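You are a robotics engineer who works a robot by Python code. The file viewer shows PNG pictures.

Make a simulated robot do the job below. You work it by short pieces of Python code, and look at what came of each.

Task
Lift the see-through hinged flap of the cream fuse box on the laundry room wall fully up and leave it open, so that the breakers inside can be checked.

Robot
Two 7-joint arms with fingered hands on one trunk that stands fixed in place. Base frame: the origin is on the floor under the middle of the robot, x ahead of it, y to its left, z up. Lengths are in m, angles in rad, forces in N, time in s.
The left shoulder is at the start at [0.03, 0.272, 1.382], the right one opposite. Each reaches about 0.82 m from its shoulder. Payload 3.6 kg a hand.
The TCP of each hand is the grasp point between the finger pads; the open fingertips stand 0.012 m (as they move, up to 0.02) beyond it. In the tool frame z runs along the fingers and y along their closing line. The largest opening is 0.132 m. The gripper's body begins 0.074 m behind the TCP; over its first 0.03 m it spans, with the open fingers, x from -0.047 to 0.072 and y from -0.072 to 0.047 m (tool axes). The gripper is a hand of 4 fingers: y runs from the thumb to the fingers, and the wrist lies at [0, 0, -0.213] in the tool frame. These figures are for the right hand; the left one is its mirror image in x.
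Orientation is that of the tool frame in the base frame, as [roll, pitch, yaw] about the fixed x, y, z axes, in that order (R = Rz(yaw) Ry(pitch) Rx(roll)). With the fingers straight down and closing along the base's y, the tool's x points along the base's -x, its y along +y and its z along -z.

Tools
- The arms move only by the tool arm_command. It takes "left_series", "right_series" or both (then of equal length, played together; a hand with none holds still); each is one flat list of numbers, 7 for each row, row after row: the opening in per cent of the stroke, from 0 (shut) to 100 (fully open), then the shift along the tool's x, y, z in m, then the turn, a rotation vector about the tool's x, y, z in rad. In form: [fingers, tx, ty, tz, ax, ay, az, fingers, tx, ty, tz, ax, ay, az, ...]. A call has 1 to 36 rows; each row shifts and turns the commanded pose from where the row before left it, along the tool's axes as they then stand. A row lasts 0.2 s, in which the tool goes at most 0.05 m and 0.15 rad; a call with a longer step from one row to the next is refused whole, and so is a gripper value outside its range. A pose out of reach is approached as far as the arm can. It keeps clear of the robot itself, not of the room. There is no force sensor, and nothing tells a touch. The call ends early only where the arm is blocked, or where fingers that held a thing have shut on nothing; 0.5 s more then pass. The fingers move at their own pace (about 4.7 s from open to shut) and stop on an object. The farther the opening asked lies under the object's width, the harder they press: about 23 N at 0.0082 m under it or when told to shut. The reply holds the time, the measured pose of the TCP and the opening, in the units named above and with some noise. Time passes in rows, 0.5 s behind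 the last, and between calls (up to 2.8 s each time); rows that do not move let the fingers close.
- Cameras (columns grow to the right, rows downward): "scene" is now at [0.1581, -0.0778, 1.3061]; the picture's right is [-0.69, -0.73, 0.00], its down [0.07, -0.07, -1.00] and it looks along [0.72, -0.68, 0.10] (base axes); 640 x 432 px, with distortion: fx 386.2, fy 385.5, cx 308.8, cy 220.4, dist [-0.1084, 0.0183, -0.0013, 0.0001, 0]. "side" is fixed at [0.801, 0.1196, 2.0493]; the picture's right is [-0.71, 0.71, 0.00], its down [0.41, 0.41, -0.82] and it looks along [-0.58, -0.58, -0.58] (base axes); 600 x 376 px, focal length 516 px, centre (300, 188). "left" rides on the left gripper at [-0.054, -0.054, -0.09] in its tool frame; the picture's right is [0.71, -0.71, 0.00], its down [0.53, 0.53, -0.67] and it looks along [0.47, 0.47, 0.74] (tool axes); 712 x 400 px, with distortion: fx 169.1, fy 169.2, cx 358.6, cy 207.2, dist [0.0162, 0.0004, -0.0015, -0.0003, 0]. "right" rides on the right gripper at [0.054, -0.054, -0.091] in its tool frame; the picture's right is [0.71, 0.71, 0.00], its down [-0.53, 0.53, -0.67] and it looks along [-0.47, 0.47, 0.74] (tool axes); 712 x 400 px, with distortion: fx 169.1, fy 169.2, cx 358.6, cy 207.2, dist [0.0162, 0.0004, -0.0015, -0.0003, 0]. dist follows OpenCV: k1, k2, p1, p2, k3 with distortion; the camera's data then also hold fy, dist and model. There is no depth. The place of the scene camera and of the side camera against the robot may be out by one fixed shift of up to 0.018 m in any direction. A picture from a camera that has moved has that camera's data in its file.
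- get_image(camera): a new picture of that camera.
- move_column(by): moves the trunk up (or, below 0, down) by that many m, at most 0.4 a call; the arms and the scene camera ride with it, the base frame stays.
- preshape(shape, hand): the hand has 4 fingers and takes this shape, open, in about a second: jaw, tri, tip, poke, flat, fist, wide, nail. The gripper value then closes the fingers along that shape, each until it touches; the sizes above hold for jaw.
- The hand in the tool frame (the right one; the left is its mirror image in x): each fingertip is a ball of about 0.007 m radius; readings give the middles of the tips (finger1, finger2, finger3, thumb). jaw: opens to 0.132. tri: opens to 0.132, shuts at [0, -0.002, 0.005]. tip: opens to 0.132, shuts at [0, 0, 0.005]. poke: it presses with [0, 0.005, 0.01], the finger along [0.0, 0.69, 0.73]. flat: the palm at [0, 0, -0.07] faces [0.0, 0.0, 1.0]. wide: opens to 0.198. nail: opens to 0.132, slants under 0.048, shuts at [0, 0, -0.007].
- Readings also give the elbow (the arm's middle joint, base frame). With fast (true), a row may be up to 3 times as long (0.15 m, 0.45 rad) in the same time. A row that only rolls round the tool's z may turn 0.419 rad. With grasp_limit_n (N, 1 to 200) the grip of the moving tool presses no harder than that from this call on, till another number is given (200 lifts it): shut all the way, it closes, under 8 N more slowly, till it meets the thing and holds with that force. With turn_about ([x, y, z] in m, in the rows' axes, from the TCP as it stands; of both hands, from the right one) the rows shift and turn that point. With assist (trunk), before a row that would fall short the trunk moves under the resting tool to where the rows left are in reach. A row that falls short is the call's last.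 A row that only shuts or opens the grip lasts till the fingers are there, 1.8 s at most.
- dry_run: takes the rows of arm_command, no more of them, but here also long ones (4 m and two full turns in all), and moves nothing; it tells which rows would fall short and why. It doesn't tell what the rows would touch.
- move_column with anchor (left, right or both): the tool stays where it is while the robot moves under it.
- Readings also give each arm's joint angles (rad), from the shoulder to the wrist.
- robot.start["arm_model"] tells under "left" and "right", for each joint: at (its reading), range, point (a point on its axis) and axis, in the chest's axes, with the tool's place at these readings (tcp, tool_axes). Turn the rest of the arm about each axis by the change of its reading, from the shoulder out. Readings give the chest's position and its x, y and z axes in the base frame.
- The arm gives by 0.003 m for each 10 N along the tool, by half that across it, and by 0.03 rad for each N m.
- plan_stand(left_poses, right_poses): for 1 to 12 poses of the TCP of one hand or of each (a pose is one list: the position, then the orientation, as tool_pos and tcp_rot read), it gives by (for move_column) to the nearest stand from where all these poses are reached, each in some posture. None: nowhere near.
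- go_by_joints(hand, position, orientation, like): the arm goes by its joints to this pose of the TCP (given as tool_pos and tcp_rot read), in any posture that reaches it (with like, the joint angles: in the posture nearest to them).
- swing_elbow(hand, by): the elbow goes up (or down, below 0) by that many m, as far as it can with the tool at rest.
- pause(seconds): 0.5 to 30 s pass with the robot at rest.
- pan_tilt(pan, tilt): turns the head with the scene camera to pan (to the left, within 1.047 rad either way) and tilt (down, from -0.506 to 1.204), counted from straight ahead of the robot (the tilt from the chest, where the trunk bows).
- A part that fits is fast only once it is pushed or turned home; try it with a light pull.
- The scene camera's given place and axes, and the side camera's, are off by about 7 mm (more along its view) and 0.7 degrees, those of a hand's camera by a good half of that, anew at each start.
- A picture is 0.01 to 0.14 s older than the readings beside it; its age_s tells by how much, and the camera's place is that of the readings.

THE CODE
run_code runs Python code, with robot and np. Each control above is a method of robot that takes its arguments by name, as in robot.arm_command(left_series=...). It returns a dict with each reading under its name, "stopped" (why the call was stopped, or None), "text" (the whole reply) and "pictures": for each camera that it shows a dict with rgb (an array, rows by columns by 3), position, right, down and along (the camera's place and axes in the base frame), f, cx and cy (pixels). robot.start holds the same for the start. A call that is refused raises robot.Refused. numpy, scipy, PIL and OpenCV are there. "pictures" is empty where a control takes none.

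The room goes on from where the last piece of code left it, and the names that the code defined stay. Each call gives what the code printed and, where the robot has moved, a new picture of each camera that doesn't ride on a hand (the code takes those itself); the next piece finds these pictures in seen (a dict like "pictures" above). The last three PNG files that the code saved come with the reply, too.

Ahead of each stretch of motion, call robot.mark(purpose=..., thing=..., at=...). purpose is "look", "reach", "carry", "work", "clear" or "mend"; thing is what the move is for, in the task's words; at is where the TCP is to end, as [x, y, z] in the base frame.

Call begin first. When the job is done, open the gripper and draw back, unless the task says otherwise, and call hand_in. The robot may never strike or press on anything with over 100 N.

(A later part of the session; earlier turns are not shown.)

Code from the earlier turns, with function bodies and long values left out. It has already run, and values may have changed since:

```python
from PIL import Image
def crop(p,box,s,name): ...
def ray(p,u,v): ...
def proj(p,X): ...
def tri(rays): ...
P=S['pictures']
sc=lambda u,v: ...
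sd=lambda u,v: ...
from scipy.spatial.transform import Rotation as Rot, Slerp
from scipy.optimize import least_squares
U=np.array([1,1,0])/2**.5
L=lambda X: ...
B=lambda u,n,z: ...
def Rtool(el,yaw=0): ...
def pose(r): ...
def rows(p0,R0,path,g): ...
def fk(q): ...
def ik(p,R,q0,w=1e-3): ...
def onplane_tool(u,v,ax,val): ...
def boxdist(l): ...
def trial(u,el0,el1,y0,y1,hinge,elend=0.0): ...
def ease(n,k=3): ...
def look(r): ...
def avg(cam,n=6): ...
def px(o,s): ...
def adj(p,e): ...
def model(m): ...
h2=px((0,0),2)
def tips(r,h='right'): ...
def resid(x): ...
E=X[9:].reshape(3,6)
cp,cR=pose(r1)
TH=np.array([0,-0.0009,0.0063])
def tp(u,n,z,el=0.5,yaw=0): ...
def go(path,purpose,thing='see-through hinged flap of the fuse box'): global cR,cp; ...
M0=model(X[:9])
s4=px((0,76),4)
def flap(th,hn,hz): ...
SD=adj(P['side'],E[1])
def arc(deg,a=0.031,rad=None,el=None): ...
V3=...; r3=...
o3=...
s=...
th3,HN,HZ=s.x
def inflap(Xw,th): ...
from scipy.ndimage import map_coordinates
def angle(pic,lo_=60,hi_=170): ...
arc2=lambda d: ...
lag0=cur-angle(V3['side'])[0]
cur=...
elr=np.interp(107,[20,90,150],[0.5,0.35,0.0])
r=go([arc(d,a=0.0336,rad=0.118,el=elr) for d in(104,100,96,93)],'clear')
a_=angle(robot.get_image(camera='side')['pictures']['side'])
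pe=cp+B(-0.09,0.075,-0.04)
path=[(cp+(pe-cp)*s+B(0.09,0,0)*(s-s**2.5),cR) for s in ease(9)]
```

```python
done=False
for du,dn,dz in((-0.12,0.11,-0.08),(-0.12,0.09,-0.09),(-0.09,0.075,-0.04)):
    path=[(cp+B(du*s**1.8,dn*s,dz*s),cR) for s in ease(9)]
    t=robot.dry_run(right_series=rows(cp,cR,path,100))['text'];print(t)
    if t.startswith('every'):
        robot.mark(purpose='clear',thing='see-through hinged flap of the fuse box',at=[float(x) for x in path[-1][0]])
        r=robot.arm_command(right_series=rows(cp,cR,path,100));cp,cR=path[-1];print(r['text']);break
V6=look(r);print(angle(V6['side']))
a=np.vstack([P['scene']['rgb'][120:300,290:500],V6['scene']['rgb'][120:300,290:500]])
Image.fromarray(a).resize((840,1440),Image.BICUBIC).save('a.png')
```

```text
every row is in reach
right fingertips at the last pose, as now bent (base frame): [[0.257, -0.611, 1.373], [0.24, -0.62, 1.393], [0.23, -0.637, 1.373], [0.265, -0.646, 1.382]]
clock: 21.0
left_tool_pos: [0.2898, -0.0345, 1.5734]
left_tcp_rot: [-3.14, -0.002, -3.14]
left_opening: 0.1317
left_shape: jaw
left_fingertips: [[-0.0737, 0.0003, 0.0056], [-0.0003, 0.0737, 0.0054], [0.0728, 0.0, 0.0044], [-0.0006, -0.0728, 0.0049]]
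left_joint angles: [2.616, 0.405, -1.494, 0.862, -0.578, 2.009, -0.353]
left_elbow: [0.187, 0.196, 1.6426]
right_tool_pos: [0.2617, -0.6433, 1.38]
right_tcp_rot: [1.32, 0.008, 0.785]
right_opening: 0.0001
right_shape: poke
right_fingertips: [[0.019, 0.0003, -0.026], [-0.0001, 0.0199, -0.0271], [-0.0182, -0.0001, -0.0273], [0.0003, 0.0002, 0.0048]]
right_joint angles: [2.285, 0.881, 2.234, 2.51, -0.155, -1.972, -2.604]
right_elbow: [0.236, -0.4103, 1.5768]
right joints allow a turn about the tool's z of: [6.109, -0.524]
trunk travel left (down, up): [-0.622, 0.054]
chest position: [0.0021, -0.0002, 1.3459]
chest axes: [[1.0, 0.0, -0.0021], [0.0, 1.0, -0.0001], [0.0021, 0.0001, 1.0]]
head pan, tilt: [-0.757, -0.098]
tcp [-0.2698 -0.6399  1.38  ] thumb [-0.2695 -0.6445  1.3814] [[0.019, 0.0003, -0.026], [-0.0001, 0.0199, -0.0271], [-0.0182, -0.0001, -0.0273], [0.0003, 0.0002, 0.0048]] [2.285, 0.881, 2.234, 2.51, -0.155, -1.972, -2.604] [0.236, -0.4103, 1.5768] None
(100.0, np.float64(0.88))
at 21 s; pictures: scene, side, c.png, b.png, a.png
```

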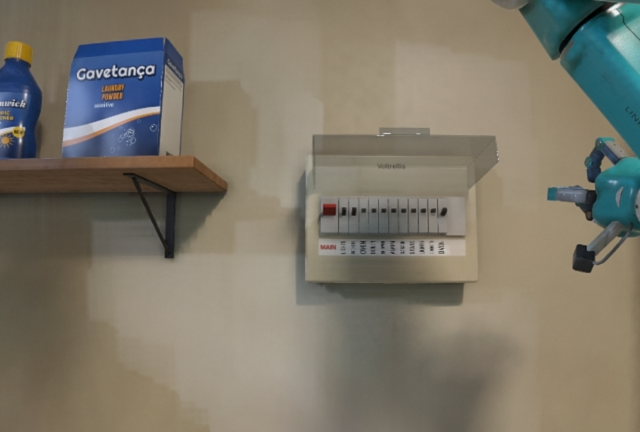

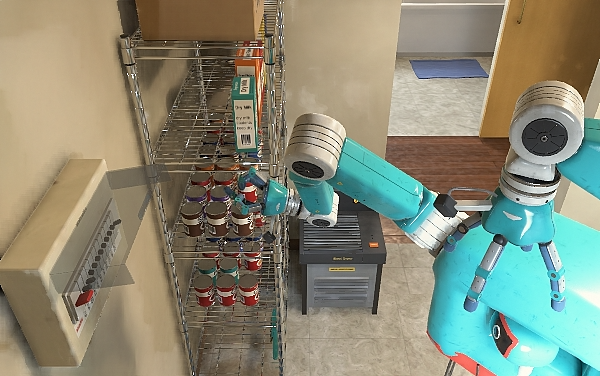

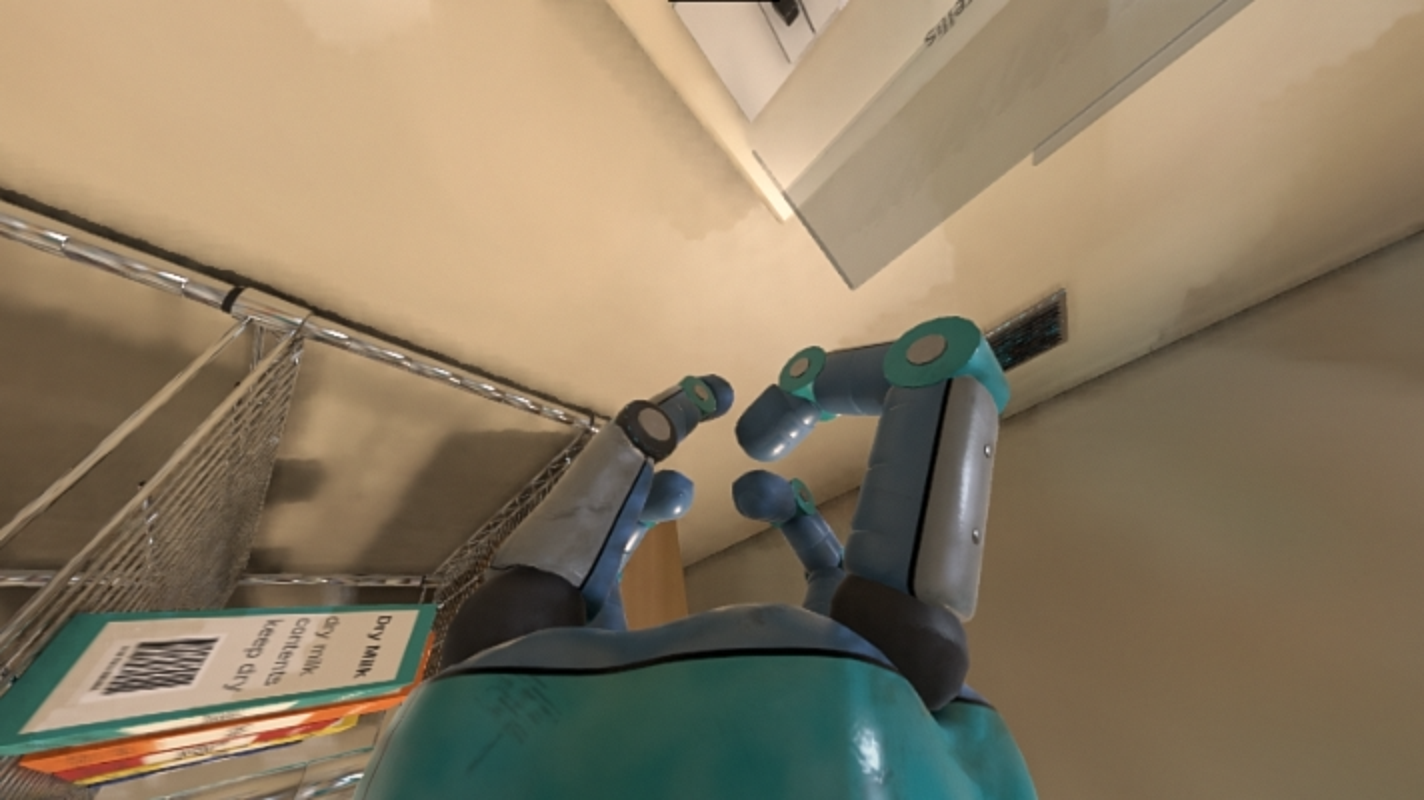

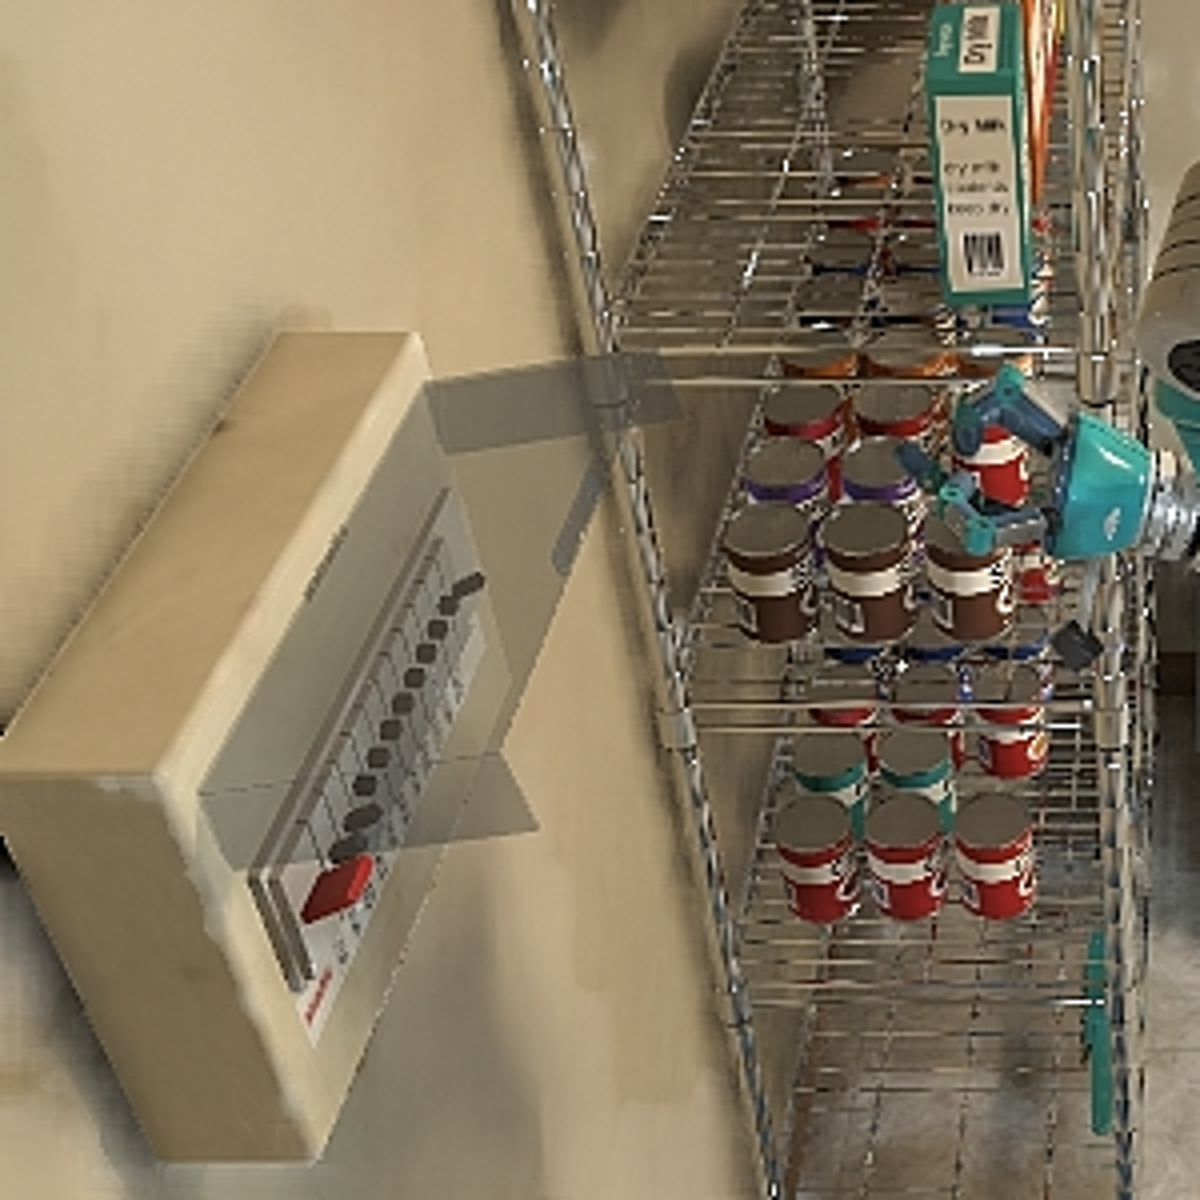

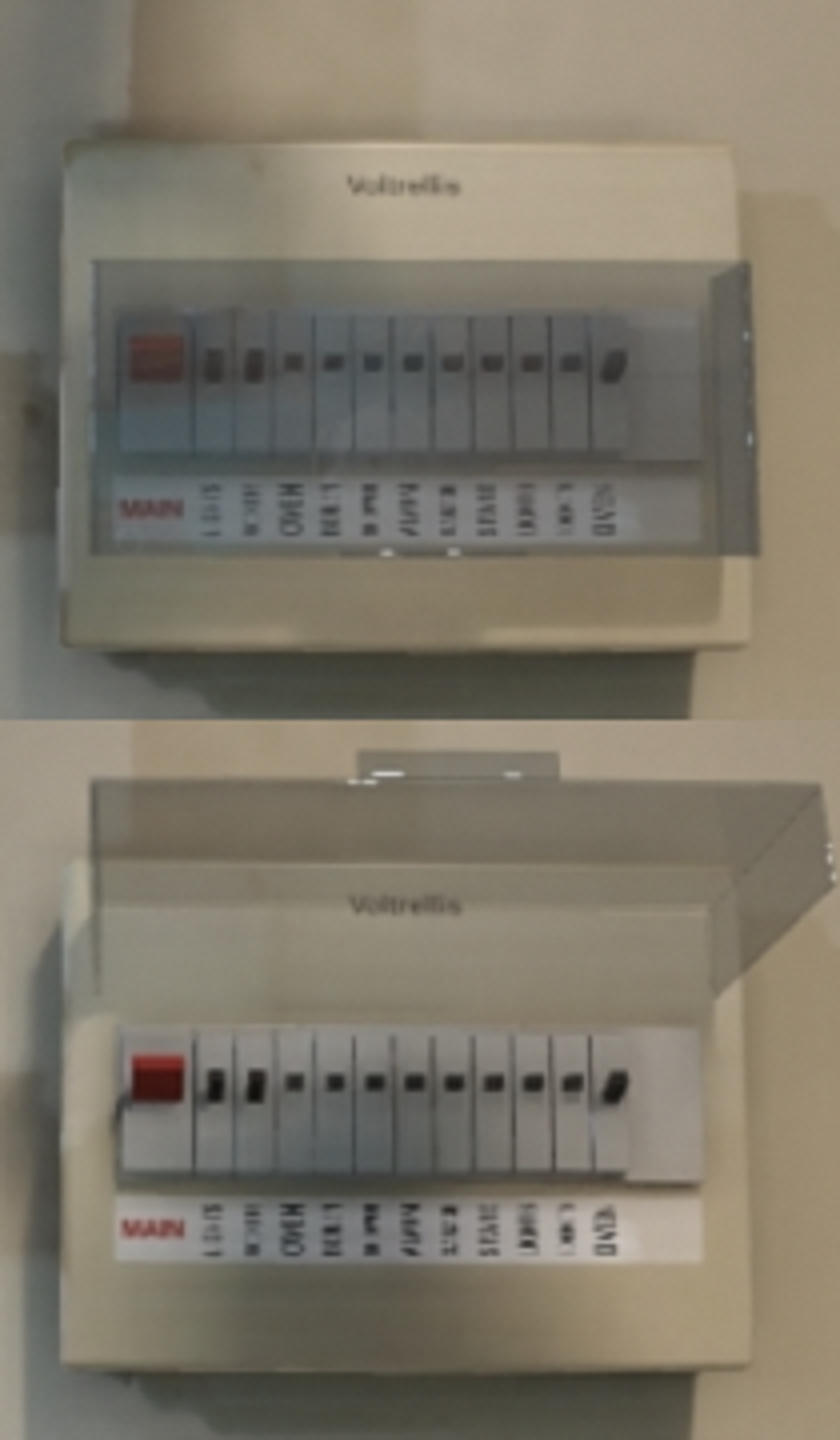

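```python
robot.mark(purpose='clear',thing='see-through hinged flap of the fuse box',at=[float(x) for x in cp])
r=robot.preshape(shape='jaw',hand='right');print(r['right_opening'],r['stopped'],angle(robot.get_image(camera='side')['pictures']['side']))
```

```text
0.1304 None (100.2, np.float64(0.87))
at 22 s; pictures: scene, side
```

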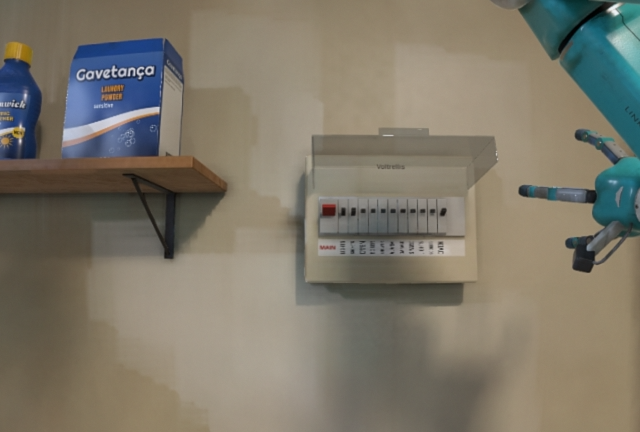

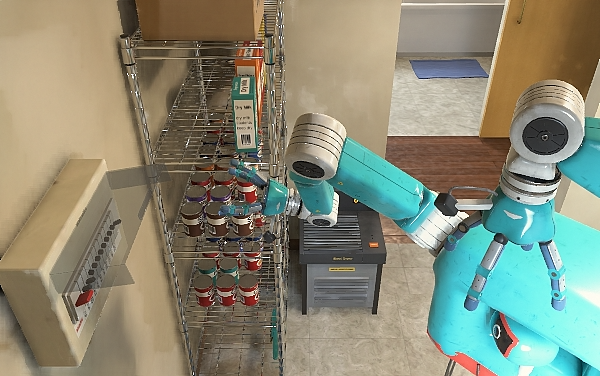

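Request:
hand_in()

```text
Handed in.
```

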